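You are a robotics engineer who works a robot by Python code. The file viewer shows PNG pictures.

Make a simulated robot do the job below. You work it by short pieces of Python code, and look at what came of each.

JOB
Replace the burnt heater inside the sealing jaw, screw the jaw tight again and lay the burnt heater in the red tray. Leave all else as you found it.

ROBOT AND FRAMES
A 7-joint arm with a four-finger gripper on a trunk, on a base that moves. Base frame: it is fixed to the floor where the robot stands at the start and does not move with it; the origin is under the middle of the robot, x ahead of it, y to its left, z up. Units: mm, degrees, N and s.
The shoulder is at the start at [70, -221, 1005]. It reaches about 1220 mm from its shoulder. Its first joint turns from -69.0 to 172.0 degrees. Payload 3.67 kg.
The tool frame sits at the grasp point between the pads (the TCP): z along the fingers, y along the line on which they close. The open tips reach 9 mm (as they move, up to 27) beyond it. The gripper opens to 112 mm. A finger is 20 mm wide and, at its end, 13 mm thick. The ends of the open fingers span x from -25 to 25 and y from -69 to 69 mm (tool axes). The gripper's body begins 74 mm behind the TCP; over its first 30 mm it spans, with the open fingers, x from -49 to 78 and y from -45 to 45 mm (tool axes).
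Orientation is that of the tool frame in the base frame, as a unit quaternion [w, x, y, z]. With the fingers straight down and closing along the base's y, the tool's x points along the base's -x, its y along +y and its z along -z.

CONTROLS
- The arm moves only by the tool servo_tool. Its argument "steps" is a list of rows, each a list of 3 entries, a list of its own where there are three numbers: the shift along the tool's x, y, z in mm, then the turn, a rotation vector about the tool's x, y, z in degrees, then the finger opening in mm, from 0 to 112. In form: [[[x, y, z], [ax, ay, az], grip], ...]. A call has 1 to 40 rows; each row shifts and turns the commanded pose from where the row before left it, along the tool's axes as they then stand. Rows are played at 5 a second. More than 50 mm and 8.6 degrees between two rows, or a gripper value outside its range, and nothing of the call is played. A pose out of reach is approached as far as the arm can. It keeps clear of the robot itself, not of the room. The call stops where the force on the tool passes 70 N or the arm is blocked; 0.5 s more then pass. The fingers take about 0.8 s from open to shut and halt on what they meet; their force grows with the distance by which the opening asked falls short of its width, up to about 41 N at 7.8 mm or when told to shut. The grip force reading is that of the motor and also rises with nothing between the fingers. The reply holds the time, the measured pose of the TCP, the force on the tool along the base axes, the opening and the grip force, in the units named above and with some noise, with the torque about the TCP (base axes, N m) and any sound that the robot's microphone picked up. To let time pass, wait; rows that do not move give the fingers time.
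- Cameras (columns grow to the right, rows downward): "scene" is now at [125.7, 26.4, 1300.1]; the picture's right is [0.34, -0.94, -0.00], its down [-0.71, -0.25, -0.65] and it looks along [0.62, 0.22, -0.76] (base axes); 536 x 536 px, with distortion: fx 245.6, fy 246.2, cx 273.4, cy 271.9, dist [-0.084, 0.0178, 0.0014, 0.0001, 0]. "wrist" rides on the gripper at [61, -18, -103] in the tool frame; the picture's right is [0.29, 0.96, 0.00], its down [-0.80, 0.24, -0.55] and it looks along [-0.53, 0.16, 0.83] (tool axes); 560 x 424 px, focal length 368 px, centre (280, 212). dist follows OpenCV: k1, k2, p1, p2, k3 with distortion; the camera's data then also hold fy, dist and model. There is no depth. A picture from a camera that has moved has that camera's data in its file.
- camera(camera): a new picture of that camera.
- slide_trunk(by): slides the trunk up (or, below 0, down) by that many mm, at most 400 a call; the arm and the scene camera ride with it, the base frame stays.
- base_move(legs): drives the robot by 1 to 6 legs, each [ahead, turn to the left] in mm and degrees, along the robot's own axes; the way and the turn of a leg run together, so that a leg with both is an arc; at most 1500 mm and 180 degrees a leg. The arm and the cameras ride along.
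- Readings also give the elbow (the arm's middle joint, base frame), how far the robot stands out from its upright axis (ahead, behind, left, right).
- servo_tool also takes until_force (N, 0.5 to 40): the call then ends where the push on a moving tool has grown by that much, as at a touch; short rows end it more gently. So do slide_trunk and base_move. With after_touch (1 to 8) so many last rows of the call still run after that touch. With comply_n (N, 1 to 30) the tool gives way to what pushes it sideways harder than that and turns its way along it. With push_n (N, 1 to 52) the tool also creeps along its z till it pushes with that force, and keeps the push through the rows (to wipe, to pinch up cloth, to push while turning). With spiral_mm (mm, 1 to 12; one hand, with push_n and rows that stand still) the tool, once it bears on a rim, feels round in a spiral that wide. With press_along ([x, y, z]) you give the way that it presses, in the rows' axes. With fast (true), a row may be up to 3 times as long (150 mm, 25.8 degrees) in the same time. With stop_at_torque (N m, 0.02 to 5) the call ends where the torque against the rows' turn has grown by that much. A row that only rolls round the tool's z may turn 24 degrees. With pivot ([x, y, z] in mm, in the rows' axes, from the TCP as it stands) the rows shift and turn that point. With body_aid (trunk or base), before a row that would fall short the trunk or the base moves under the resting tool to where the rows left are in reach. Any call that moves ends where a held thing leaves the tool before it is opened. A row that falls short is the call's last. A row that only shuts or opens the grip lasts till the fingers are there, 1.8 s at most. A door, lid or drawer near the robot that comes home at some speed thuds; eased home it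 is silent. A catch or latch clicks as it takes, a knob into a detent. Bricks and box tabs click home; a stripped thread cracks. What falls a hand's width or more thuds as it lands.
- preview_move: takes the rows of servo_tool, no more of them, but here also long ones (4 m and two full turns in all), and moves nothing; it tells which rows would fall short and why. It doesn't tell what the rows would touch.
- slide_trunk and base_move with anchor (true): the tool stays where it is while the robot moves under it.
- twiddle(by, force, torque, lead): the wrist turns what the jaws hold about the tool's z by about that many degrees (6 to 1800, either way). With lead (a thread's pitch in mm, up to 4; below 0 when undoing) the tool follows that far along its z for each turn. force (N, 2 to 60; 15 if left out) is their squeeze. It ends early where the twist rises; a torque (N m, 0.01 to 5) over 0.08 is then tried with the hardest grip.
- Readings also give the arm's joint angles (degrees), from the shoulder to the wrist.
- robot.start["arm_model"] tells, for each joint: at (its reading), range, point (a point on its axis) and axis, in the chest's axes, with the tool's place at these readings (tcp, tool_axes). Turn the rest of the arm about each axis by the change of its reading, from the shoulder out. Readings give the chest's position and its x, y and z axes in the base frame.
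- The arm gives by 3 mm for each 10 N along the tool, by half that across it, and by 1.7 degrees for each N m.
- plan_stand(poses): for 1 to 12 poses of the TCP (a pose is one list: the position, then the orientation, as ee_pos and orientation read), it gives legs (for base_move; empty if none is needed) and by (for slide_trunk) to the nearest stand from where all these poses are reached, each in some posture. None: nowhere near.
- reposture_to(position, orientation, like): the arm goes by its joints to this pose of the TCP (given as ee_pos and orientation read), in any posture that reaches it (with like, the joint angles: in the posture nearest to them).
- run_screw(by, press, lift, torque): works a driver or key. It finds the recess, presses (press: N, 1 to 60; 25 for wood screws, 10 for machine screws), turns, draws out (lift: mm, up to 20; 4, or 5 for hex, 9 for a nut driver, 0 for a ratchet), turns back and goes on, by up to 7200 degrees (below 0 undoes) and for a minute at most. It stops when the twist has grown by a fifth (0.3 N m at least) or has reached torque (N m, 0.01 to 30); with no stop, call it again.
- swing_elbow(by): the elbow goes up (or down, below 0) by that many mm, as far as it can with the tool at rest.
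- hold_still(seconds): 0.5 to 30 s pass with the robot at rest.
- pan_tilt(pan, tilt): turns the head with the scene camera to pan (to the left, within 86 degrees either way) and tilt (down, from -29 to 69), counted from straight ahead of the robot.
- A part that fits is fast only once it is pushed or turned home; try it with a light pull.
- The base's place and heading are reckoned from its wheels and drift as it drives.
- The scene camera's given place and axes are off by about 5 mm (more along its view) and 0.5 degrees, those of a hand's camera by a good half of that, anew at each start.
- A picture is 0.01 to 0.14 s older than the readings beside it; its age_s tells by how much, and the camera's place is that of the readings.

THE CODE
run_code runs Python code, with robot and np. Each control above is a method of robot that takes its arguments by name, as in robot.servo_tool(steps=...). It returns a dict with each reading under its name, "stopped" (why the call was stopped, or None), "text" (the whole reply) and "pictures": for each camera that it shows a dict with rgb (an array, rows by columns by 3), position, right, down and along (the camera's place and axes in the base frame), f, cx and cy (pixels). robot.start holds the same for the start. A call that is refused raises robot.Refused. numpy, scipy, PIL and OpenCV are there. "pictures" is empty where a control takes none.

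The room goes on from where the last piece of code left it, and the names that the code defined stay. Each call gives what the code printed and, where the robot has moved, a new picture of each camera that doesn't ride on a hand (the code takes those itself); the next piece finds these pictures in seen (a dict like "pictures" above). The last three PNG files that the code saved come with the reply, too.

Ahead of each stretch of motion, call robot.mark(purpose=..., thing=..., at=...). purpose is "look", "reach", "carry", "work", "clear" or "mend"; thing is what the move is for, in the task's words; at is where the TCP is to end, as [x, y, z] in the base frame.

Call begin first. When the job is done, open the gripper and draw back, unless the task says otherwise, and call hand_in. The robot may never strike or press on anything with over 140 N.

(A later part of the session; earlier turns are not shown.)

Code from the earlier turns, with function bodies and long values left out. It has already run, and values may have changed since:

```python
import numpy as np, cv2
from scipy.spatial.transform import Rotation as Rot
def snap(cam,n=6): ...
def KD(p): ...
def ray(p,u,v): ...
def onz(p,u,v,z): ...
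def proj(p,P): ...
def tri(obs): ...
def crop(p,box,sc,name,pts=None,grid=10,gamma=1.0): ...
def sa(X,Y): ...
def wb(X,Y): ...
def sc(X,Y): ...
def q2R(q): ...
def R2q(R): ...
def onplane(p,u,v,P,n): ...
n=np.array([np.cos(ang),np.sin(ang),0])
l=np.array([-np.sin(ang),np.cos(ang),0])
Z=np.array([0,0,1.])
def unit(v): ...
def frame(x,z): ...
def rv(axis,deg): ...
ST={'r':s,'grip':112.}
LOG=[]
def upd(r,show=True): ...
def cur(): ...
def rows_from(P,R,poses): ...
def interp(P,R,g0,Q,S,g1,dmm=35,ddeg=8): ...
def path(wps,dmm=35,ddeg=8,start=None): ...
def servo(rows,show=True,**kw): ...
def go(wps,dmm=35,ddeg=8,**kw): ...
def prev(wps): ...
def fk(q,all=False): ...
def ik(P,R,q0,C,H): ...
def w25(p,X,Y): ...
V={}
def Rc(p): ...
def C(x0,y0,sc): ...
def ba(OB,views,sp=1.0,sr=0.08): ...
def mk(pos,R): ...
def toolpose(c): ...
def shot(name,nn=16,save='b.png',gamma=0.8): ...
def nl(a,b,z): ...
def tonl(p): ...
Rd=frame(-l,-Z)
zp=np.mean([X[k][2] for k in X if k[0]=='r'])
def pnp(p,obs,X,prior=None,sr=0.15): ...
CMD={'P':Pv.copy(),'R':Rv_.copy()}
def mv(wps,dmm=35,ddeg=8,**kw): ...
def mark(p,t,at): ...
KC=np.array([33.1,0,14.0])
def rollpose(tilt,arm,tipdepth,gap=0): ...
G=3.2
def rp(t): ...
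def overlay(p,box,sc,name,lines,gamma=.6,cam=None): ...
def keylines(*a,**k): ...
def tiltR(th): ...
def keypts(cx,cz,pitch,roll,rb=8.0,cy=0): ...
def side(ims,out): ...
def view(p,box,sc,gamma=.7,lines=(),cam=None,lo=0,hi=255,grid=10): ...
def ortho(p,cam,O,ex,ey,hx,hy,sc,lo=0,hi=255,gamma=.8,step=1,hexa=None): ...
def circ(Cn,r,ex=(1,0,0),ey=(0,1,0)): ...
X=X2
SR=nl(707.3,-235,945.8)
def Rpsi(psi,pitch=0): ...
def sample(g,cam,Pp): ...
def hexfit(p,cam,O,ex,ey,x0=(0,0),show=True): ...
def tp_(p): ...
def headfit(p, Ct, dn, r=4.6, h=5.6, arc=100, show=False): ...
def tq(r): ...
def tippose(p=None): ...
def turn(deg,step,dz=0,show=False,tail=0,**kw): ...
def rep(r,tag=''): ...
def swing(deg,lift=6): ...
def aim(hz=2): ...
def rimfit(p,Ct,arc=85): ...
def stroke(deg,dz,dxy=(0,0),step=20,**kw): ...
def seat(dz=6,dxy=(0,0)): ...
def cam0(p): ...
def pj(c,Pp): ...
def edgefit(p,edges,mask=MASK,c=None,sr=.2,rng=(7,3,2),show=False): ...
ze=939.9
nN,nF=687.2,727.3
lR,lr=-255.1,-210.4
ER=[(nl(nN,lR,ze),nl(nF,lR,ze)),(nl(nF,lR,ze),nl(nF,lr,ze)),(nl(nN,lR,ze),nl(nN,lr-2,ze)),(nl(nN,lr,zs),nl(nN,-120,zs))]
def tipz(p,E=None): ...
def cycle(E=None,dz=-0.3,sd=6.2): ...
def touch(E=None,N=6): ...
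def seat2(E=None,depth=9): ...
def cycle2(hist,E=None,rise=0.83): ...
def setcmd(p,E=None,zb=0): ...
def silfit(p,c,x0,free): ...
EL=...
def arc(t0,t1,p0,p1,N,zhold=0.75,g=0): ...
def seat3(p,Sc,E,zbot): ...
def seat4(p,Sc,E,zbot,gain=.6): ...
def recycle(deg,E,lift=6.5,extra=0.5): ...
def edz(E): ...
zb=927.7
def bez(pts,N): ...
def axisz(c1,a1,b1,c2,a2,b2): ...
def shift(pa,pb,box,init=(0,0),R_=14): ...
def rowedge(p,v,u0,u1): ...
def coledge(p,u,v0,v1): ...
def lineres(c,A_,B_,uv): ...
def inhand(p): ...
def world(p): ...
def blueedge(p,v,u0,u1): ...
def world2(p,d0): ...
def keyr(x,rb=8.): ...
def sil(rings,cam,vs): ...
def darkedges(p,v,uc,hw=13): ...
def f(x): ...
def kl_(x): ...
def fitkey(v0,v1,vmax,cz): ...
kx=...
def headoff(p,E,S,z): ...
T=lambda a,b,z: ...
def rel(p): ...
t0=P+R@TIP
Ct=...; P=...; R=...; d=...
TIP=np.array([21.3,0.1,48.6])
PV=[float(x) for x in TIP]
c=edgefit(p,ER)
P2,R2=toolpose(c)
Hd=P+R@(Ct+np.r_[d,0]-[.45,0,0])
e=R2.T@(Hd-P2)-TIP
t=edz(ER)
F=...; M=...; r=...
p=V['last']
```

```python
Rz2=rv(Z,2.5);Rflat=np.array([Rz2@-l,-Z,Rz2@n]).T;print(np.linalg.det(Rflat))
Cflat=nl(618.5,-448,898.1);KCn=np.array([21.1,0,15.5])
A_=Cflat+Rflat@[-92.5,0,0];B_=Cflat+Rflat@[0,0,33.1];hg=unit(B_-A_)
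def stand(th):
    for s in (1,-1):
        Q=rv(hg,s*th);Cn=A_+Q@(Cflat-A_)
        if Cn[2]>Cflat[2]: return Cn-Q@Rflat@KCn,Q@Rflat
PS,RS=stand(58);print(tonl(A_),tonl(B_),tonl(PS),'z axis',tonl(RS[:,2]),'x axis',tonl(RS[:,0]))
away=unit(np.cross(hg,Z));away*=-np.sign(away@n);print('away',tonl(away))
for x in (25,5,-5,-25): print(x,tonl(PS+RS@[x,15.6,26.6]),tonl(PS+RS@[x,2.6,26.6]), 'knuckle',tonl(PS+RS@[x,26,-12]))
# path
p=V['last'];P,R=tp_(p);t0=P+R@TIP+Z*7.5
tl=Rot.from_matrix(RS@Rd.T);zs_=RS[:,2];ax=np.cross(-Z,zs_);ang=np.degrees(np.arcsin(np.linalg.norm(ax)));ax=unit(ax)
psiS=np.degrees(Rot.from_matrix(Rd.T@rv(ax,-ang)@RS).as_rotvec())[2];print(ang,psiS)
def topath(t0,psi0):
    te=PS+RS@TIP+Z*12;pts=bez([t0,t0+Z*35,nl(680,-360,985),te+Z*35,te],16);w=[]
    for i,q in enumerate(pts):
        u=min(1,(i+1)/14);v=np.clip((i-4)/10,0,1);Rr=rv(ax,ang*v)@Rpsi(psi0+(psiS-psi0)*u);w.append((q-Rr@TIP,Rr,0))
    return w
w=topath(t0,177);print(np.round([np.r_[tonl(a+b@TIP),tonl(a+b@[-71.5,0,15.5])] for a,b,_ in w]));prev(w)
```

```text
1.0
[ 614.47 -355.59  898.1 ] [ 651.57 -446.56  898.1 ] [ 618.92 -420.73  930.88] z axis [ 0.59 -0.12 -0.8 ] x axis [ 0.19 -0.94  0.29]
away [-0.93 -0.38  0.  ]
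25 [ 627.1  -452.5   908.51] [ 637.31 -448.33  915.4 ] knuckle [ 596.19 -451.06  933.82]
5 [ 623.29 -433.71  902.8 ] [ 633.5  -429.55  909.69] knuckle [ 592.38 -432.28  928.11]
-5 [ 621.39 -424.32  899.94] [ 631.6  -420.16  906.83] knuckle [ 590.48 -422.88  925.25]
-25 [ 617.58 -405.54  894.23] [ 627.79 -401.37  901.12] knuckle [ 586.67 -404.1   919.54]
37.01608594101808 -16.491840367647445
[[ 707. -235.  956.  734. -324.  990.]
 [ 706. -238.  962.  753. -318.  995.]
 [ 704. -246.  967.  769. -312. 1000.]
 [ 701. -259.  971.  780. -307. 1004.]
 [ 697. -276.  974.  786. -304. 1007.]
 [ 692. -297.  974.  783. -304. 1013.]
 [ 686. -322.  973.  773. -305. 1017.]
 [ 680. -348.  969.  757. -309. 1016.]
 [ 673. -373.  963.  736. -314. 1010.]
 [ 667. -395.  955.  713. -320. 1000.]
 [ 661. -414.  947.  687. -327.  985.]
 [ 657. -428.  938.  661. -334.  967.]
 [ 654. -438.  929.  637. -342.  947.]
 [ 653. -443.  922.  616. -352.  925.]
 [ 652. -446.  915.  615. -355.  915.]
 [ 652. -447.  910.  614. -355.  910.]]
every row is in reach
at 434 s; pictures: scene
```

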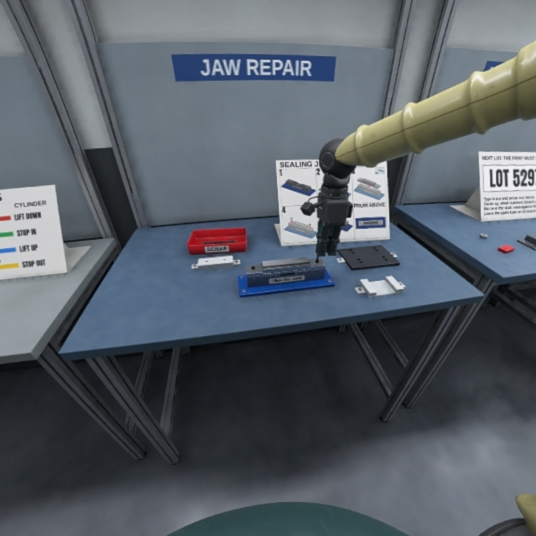

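```python
mark('carry','hex key',PS)
r=servo([[[0,0,-1],[0,0,-5],0],[[0,0,-3],[0,0,-1],0],[[0,0,-5],[0,0,0],0]],show=False,pivot=PV);rep(r,'out')
W82=p=snap('wrist',8);c=edgefit(p,ER,show=True);P,R=toolpose(c);t0=P+R@TIP;print(tonl(t0))
if t0[2]>951.5:
    setcmd(p);w=topath(CMD['P']+CMD['R']@TIP,177.5)
    r=mv(w,dmm=60,ddeg=20.5,fast=True)
    W83=shot('W83',16,save=None);c83=cam0(W83)
    posts=[np.array([nl(a,b,zp) for a,b in [(603,l0),(663,l0),(663,l1),(603,l1),(603,l0)]]) for l0,l1 in [(-353.5,-375.7),(-436,-458)]]
    side([view(W83,(0,0,560,424),2.5,gamma=.8,lines=posts,cam=c83,grid=20)],'a.png')
    P,R=toolpose(c83);print(tonl(P+R@TIP),tonl(P+R@[-71.4,0,15.5]),np.degrees(Rot.from_matrix(RS.T@R).as_rotvec()))
```

```text
out t 434.7 F [0.01 0.22 0.7 ] M [ 0.03  0.04 -0.03] tip [ 706.94 -234.63  952.25] eez 950.2 psi 177.8 w 5.3 j [153  31  24 105 -41 -65 120] []
edgefit [ 0.14  0.48  1.94  0.01 -0.01 -0.09] 44 {0: (2, 0.01), 1: (16, -0.04), 2: (26, 0.03)}
[ 707.23 -234.25  954.19]
{'t': 438.2, 'ee_pos': [729.7, -169.0, 940.7], 'orientation': [-0.181, 0.853, -0.417, 0.258], 'wrist_force': [0.5, 0.0, -0.2], 'moment': [0.01, 0.0, 0.01], 'width': 5.3, 'grip_force': 39.3, 'joint angles': [151.7, 81.7, 41.1, 134.3, -108.9, -76.7, -54.2], 'stopped': None}
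   >> ["joints allow a turn about the tool's z of: [220.0, -120.0]"]
W83 cam in tool [  62.43  -16.36 -103.68]
[ 650.83 -447.96  909.73] [ 613.31 -356.96  909.39] [-0.47  0.01 -0.54]
at 438 s; pictures: scene, a.png
```

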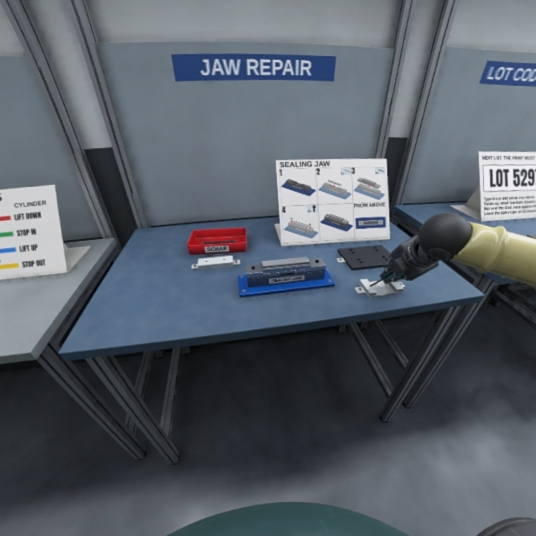

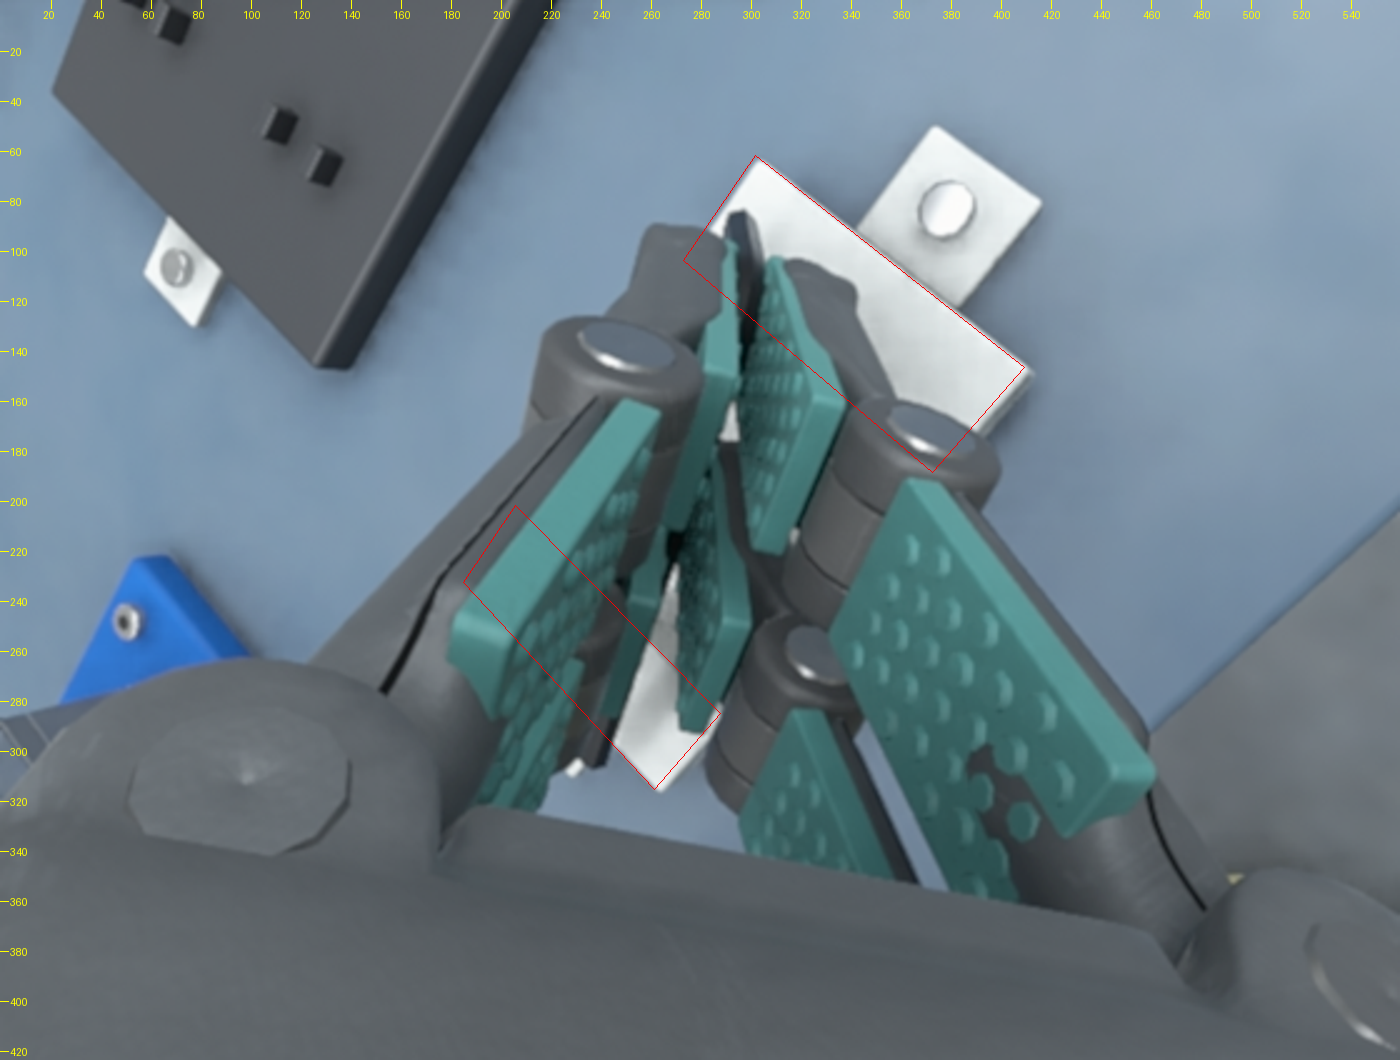

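```python
print(ST['r']['elbow'])
dn=lambda d:[float(x) for x in R.T@(-Z*d)]
r=servo([[dn(4),[0,0,0],0],[dn(3),[0,0,0],0]]+[[dn(1.2),[0,0,0],0]]*6,until_force=2.0)
W84=shot('W84',12,save=None);c84=cam0(W84)
side([view(W84,(160,30,440,340),3.5,gamma=.8,lines=posts,cam=c84,grid=20)],'a.png')
P,R=toolpose(c84);print(tonl(P+R@TIP),tonl(P+R@[-71.4,0,15.5]),np.degrees(Rot.from_matrix(RS.T@R).as_rotvec()))
```

```text
[408.5, -629.8, 1077.5]
{'t': 440.2, 'ee_pos': [730.3, -170.1, 930.2], 'orientation': [-0.181, 0.852, -0.417, 0.259], 'wrist_force': [-0.3, -0.9, -0.7], 'moment': [0.0, -0.02, 0.01], 'width': 5.3, 'grip_force': 39.0, 'joint angles': [151.1, 81.9, 40.4, 134.5, -110.0, -76.1, -53.8], 'stopped': "stopped in row 7: the force on the tool changed by as much as was asked; the commanded pose now lies on the row's line, as far along as the tool got"}
   >> ["joints allow a turn about the tool's z of: [220.0, -120.0]", "stopped in row 7: the force on the tool changed by as much as was asked; the commanded pose now lies on the row's line, as far along as the tool got"]
W84 cam in tool [  62.34  -17.18 -102.94]
[ 651.75 -449.05  898.97] [ 614.56 -357.91  898.64] [-0.57  0.12 -0.38]
at 440 s; pictures: scene, a.png
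```

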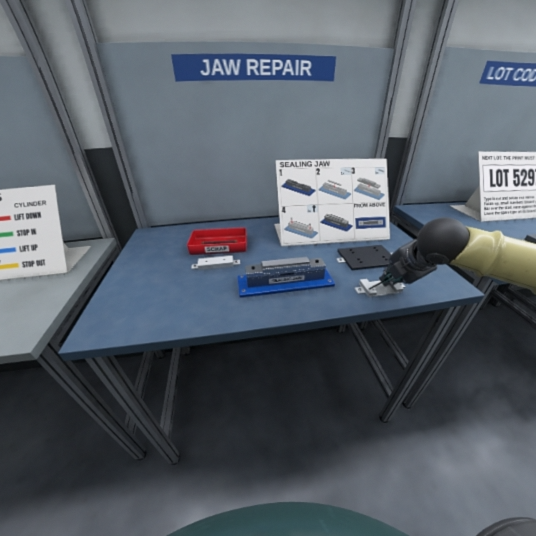

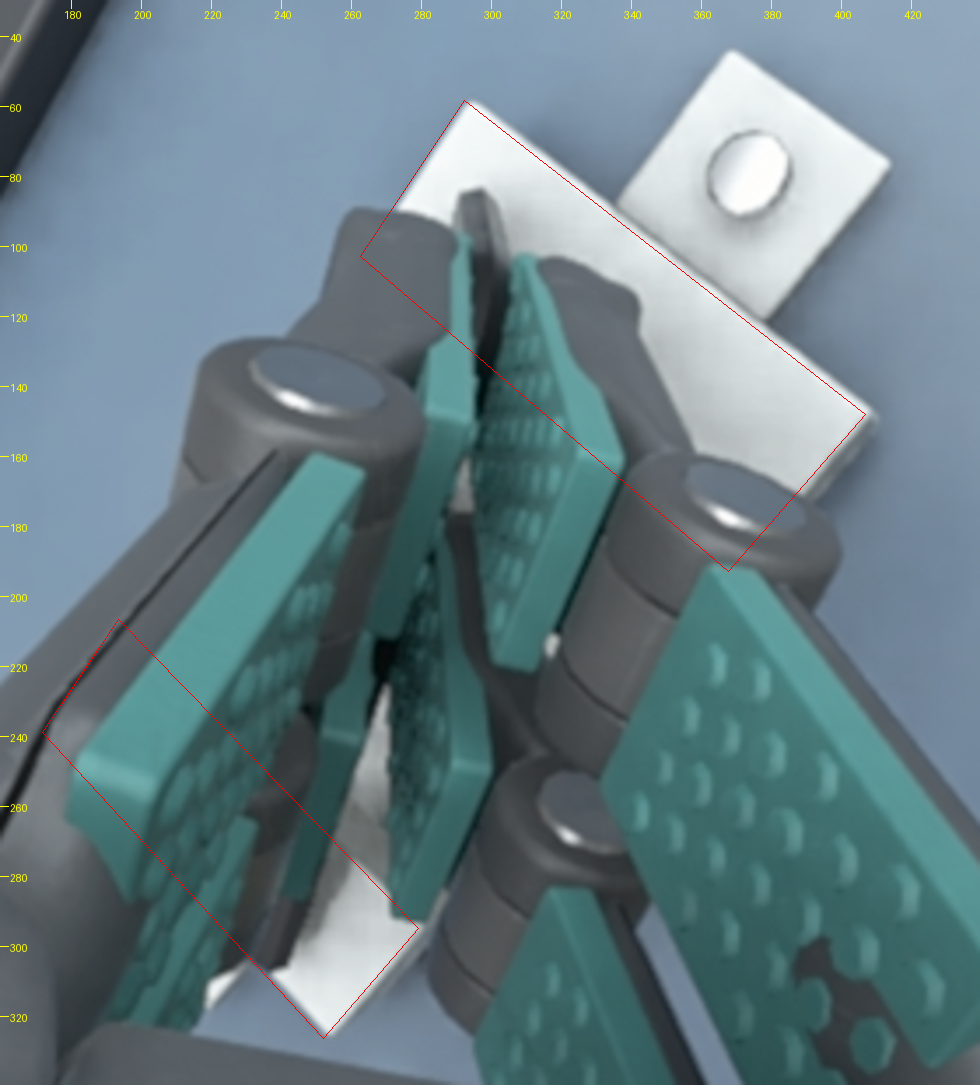

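```python
setcmd(W84);P0,R=CMD['P'].copy(),CMD['R'];aw=unit(-0.98*n-0.2*l)
w=[(P0,R,12)]+[(P0+aw*a-Z*b-R[:,1]*(g-5.3)/2,R,g) for a,b,g in [(6,3.3,16),(9.5,4.5,20),(13,4.7,24),(16,4.7,24),(19,4.7,24),(23,4.3,24)]]
mark('carry','hex key',w[-1][0])
r=mv(w)
W85=shot('W85',12,save=None);c85=cam0(W85)
side([view(W85,(140,0,440,340),3.2,gamma=.8,lines=posts,cam=c85,grid=20)],'a.png')
```

```text
{'t': 442.3, 'ee_pos': [714.6, -177.8, 930.4], 'orientation': [-0.181, 0.852, -0.418, 0.257], 'wrist_force': [-0.1, -0.9, -0.1], 'moment': [0.0, -0.02, -0.02], 'width': 24.3, 'grip_force': 0.2, 'joint angles': [152.3, 84.4, 40.6, 136.2, -110.1, -78.1, -54.5], 'stopped': None}
   >> ["joints allow a turn about the tool's z of: [220.0, -120.0]"]
W85 cam in tool [  61.62  -19.06 -102.52]
at 442 s; pictures: scene, a.png
```

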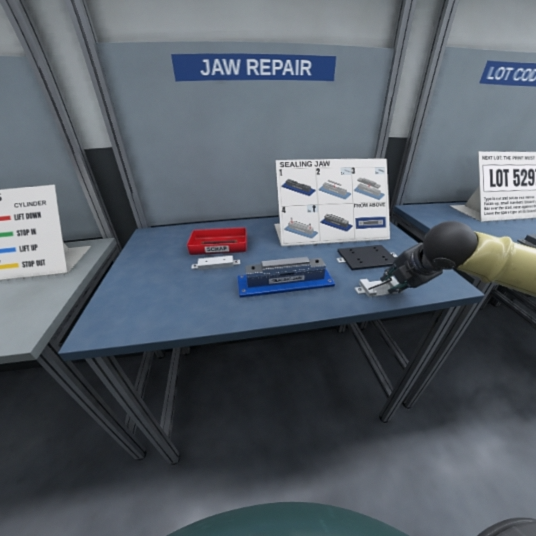

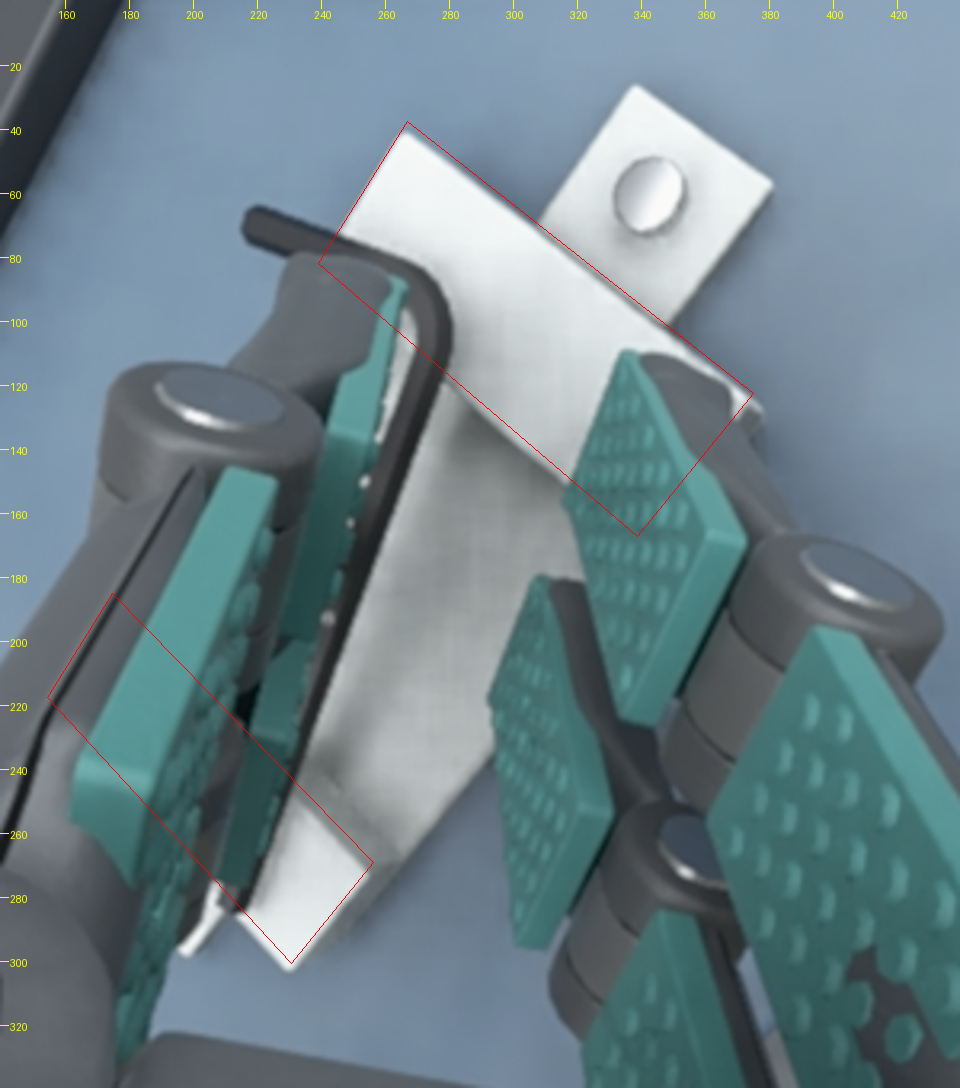

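```python
X['rRoF']=nl(663,-458,zp)
c=pnp(W85,{'rRoF':(266,40.5),'rRoN':(378,128),'rLoN':(230,303)},X)
a=tonl(onz(c,212.5,283.5,898));b=tonl(onz(c,272,118,898));s=tonl(onz(c,217.5,70,898));s2=tonl(onz(c,258,81.5,898))
print(a,b,s,s2,'yaw',np.degrees(np.arctan2(b[0]-a[0],a[1]-b[1])))
print([k for k in V][:12])
p0=V[[k for k in V][0]]
side([view(V[k],(0,0,560,424),1.2,grid=50) for k in list(V)[:3] if V[k]['rgb'].shape[1]==560],'a.png')
```

```text
pnp [ 1.43 -1.11 -0.26 -0.03  0.02  0.28] 2.4627548092663796
[ 615.03 -355.85  898.  ] [ 639.12 -435.13  898.  ] [ 674.54 -435.28  898.  ] [ 654.24 -442.97  898.  ] yaw 16.899606547987272
['W1', 'W2', 'W3', 'W0', 'W4', 'W5', 'W6', 'W7', 'W8', 'W9', 'W10', 'W11']
at 442 s; pictures: none, as the robot has not moved
```

```python
P0,R=CMD['P'].copy(),CMD['R'];Pe=P0+Z*130-n*35-l*15
mark('clear','hex key',Pe)
pts=bez([P0,P0+Z*60,Pe],6)
r=mv([(p,R,g) for p,g in zip(pts,[24,30,60,90,112,112])],dmm=40)
W86=shot('W86',16,save='a.png')
S86=snap('scene',24)
view(S86,(170,205,430,320),7,gamma=.8,grid=20).save('b.png')
view(robot.start['pictures']['scene'],(0,0,536,536),2,gamma=.9,grid=50).save('c.png')
```

```text
{'t': 443.9, 'ee_pos': [686.8, -205.1, 1061.1], 'orientation': [-0.184, 0.852, -0.417, 0.256], 'wrist_force': [0.8, -0.6, 0.2], 'moment': [-0.03, 0.06, 0.04], 'width': 111.5, 'grip_force': 0.0, 'joint angles': [150.9, 85.2, 61.2, 133.0, -96.1, -90.8, -61.2], 'stopped': None}
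   >> ["joints allow a turn about the tool's z of: [230.0, -110.0]"]
W86 cam in tool [  60.7   -19.11 -101.67]
at 444 s; pictures: scene, a.png, b.png, c.png
```

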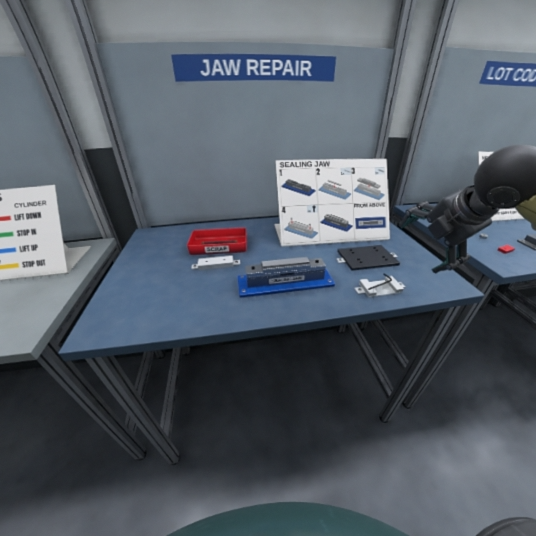

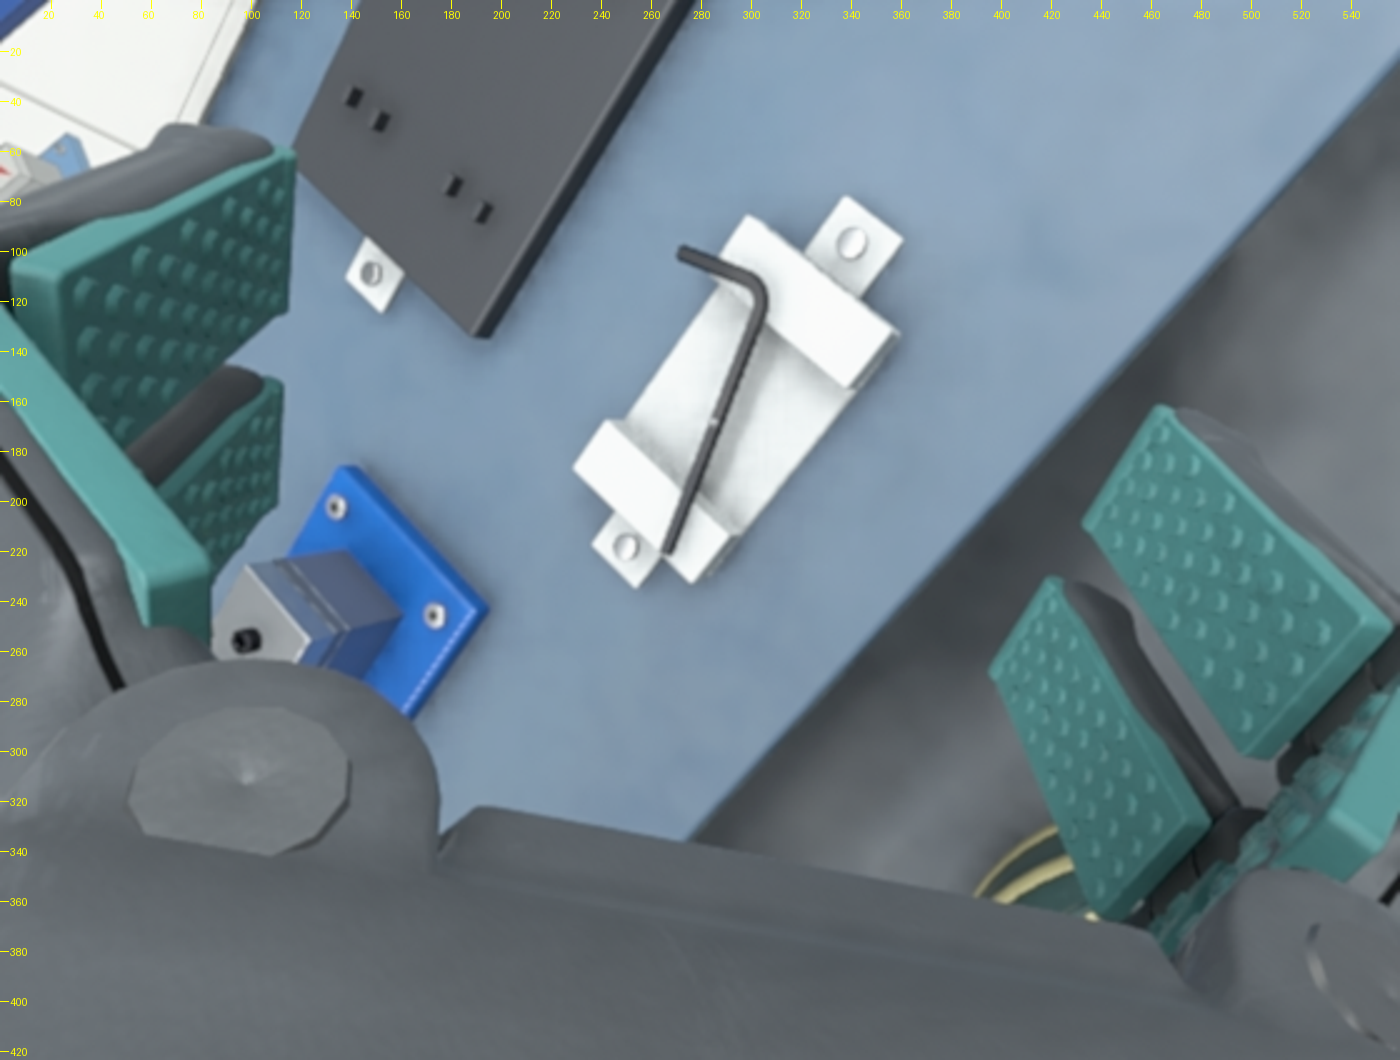

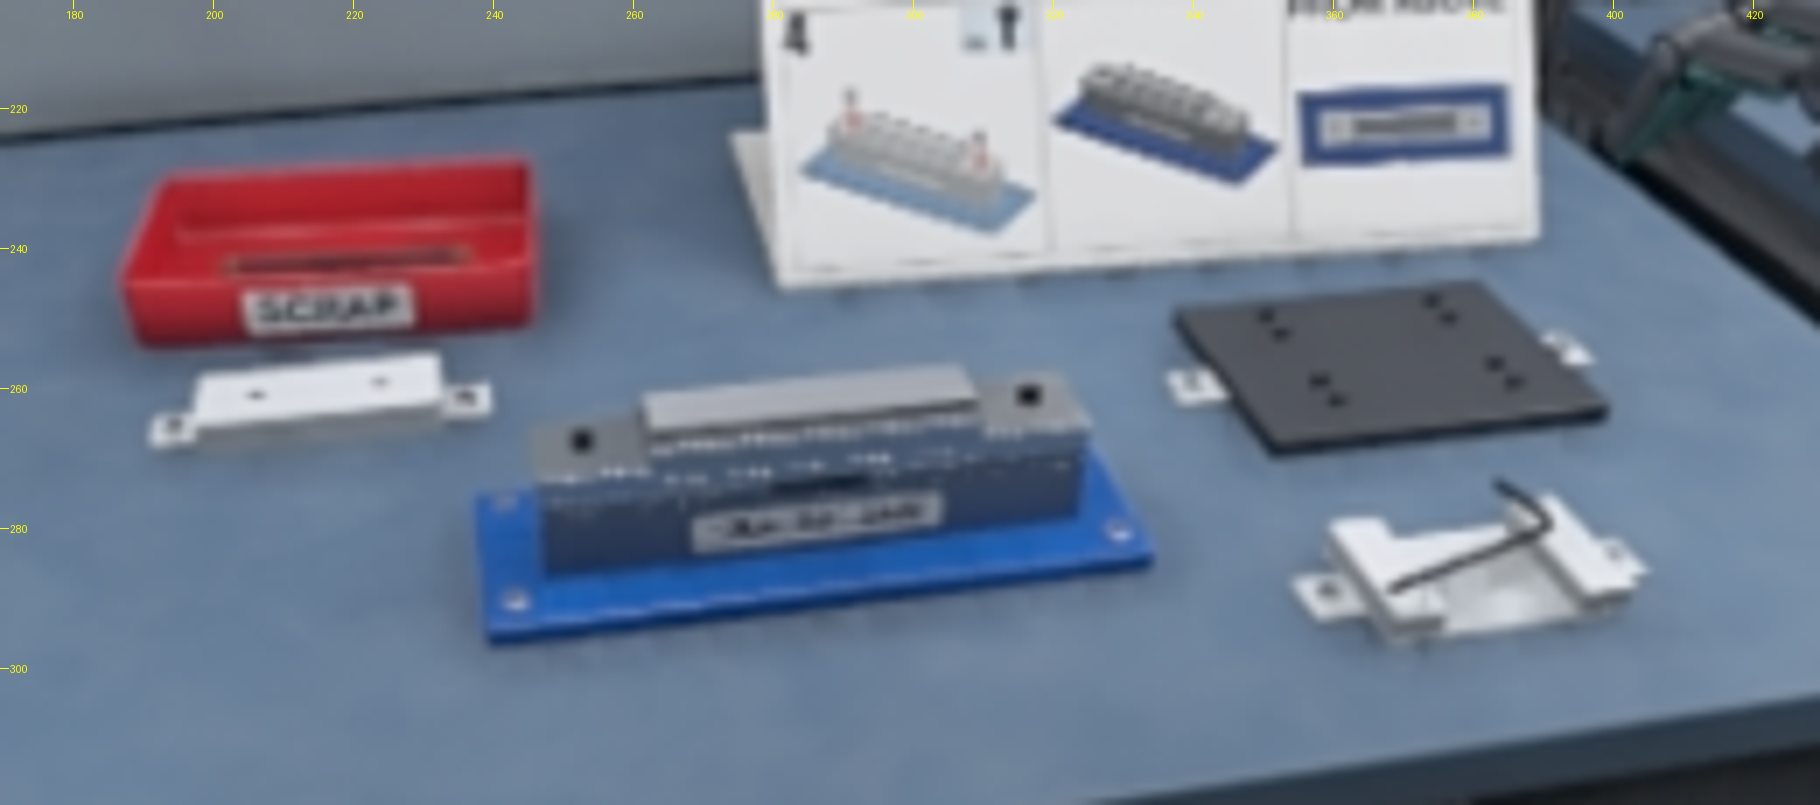

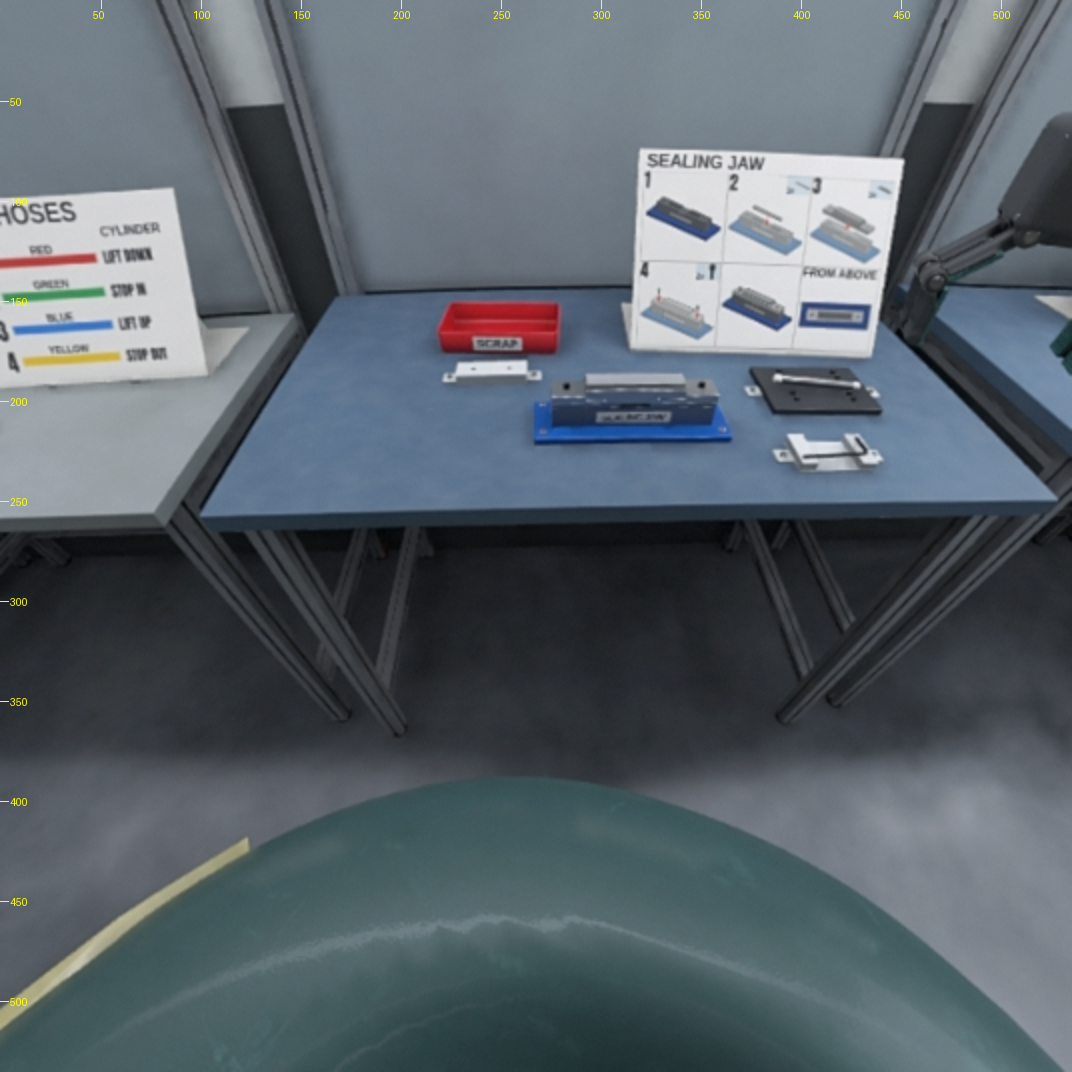

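```python
c=pnp(W86,{'rRoF':(298.5,85.5),'rRoN':(359.5,133),'rLoN':(276,233),'rLoF':(228.5,186.5),'jFR':(98.5,225.5),'jNR':(123.5,256)},X)
side([view(W86,(75,205,175,275),9,gamma=.8),view(W86,(75,205,175,275),9,gamma=.8,cam=c,lines=[np.array([nl(nN,lR,z),nl(nF,lR,z)]) for z in (ze,zb)])],'a.png')
import re
print([(x['t'],ln) for x in LOG for ln in x['text'].split('\n') if re.search('sound|crack|thud|click|heard|micro',ln)])
print(max(np.linalg.norm(x['wrist_force']) for x in LOG))
```

```text
pnp [ 0.09 -1.01  0.4  -0.03 -0.01  0.1 ] 1.6166544511244767
[]
16.702395037838137
at 444 s; pictures: a.png
```

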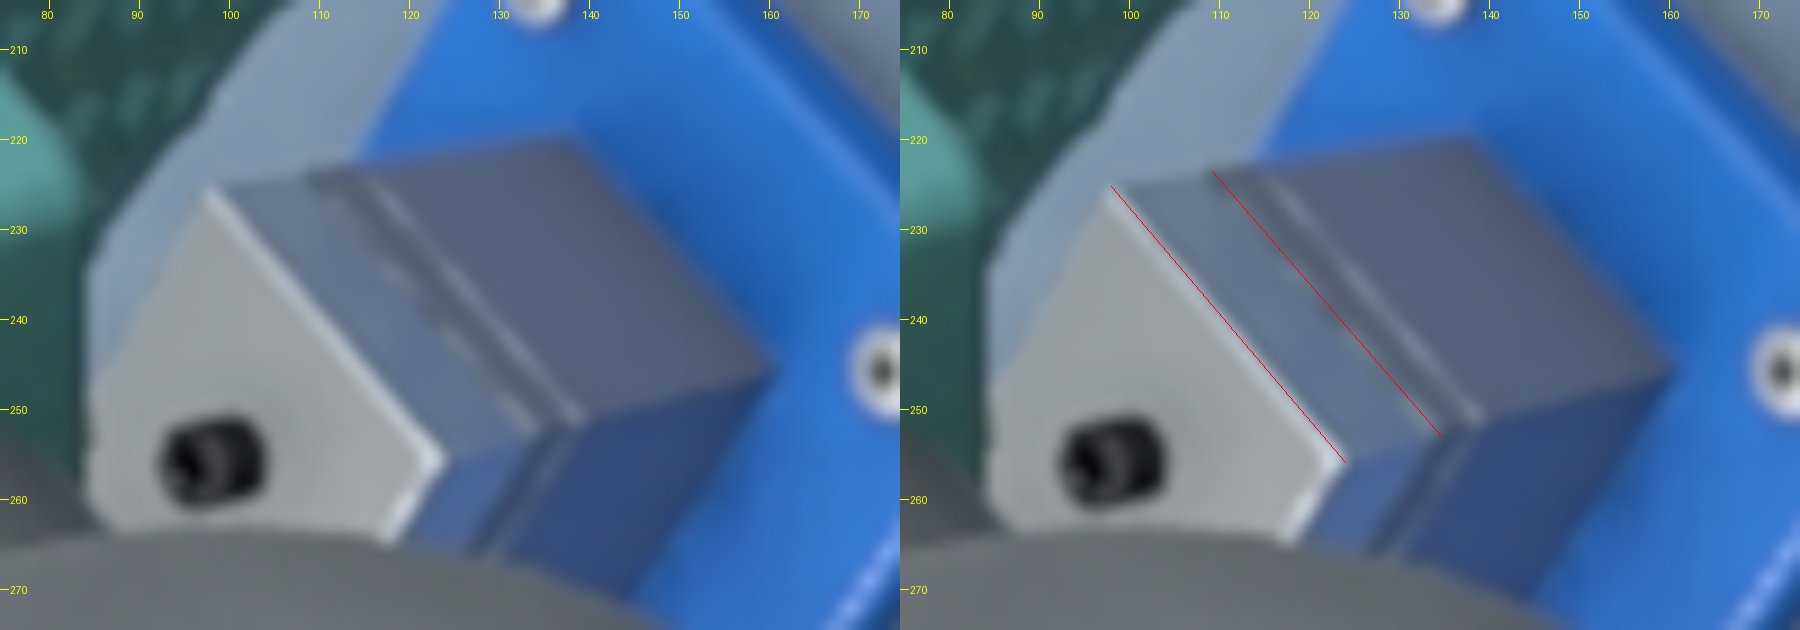

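Request:
hand_in()

```text
Handed in.
```

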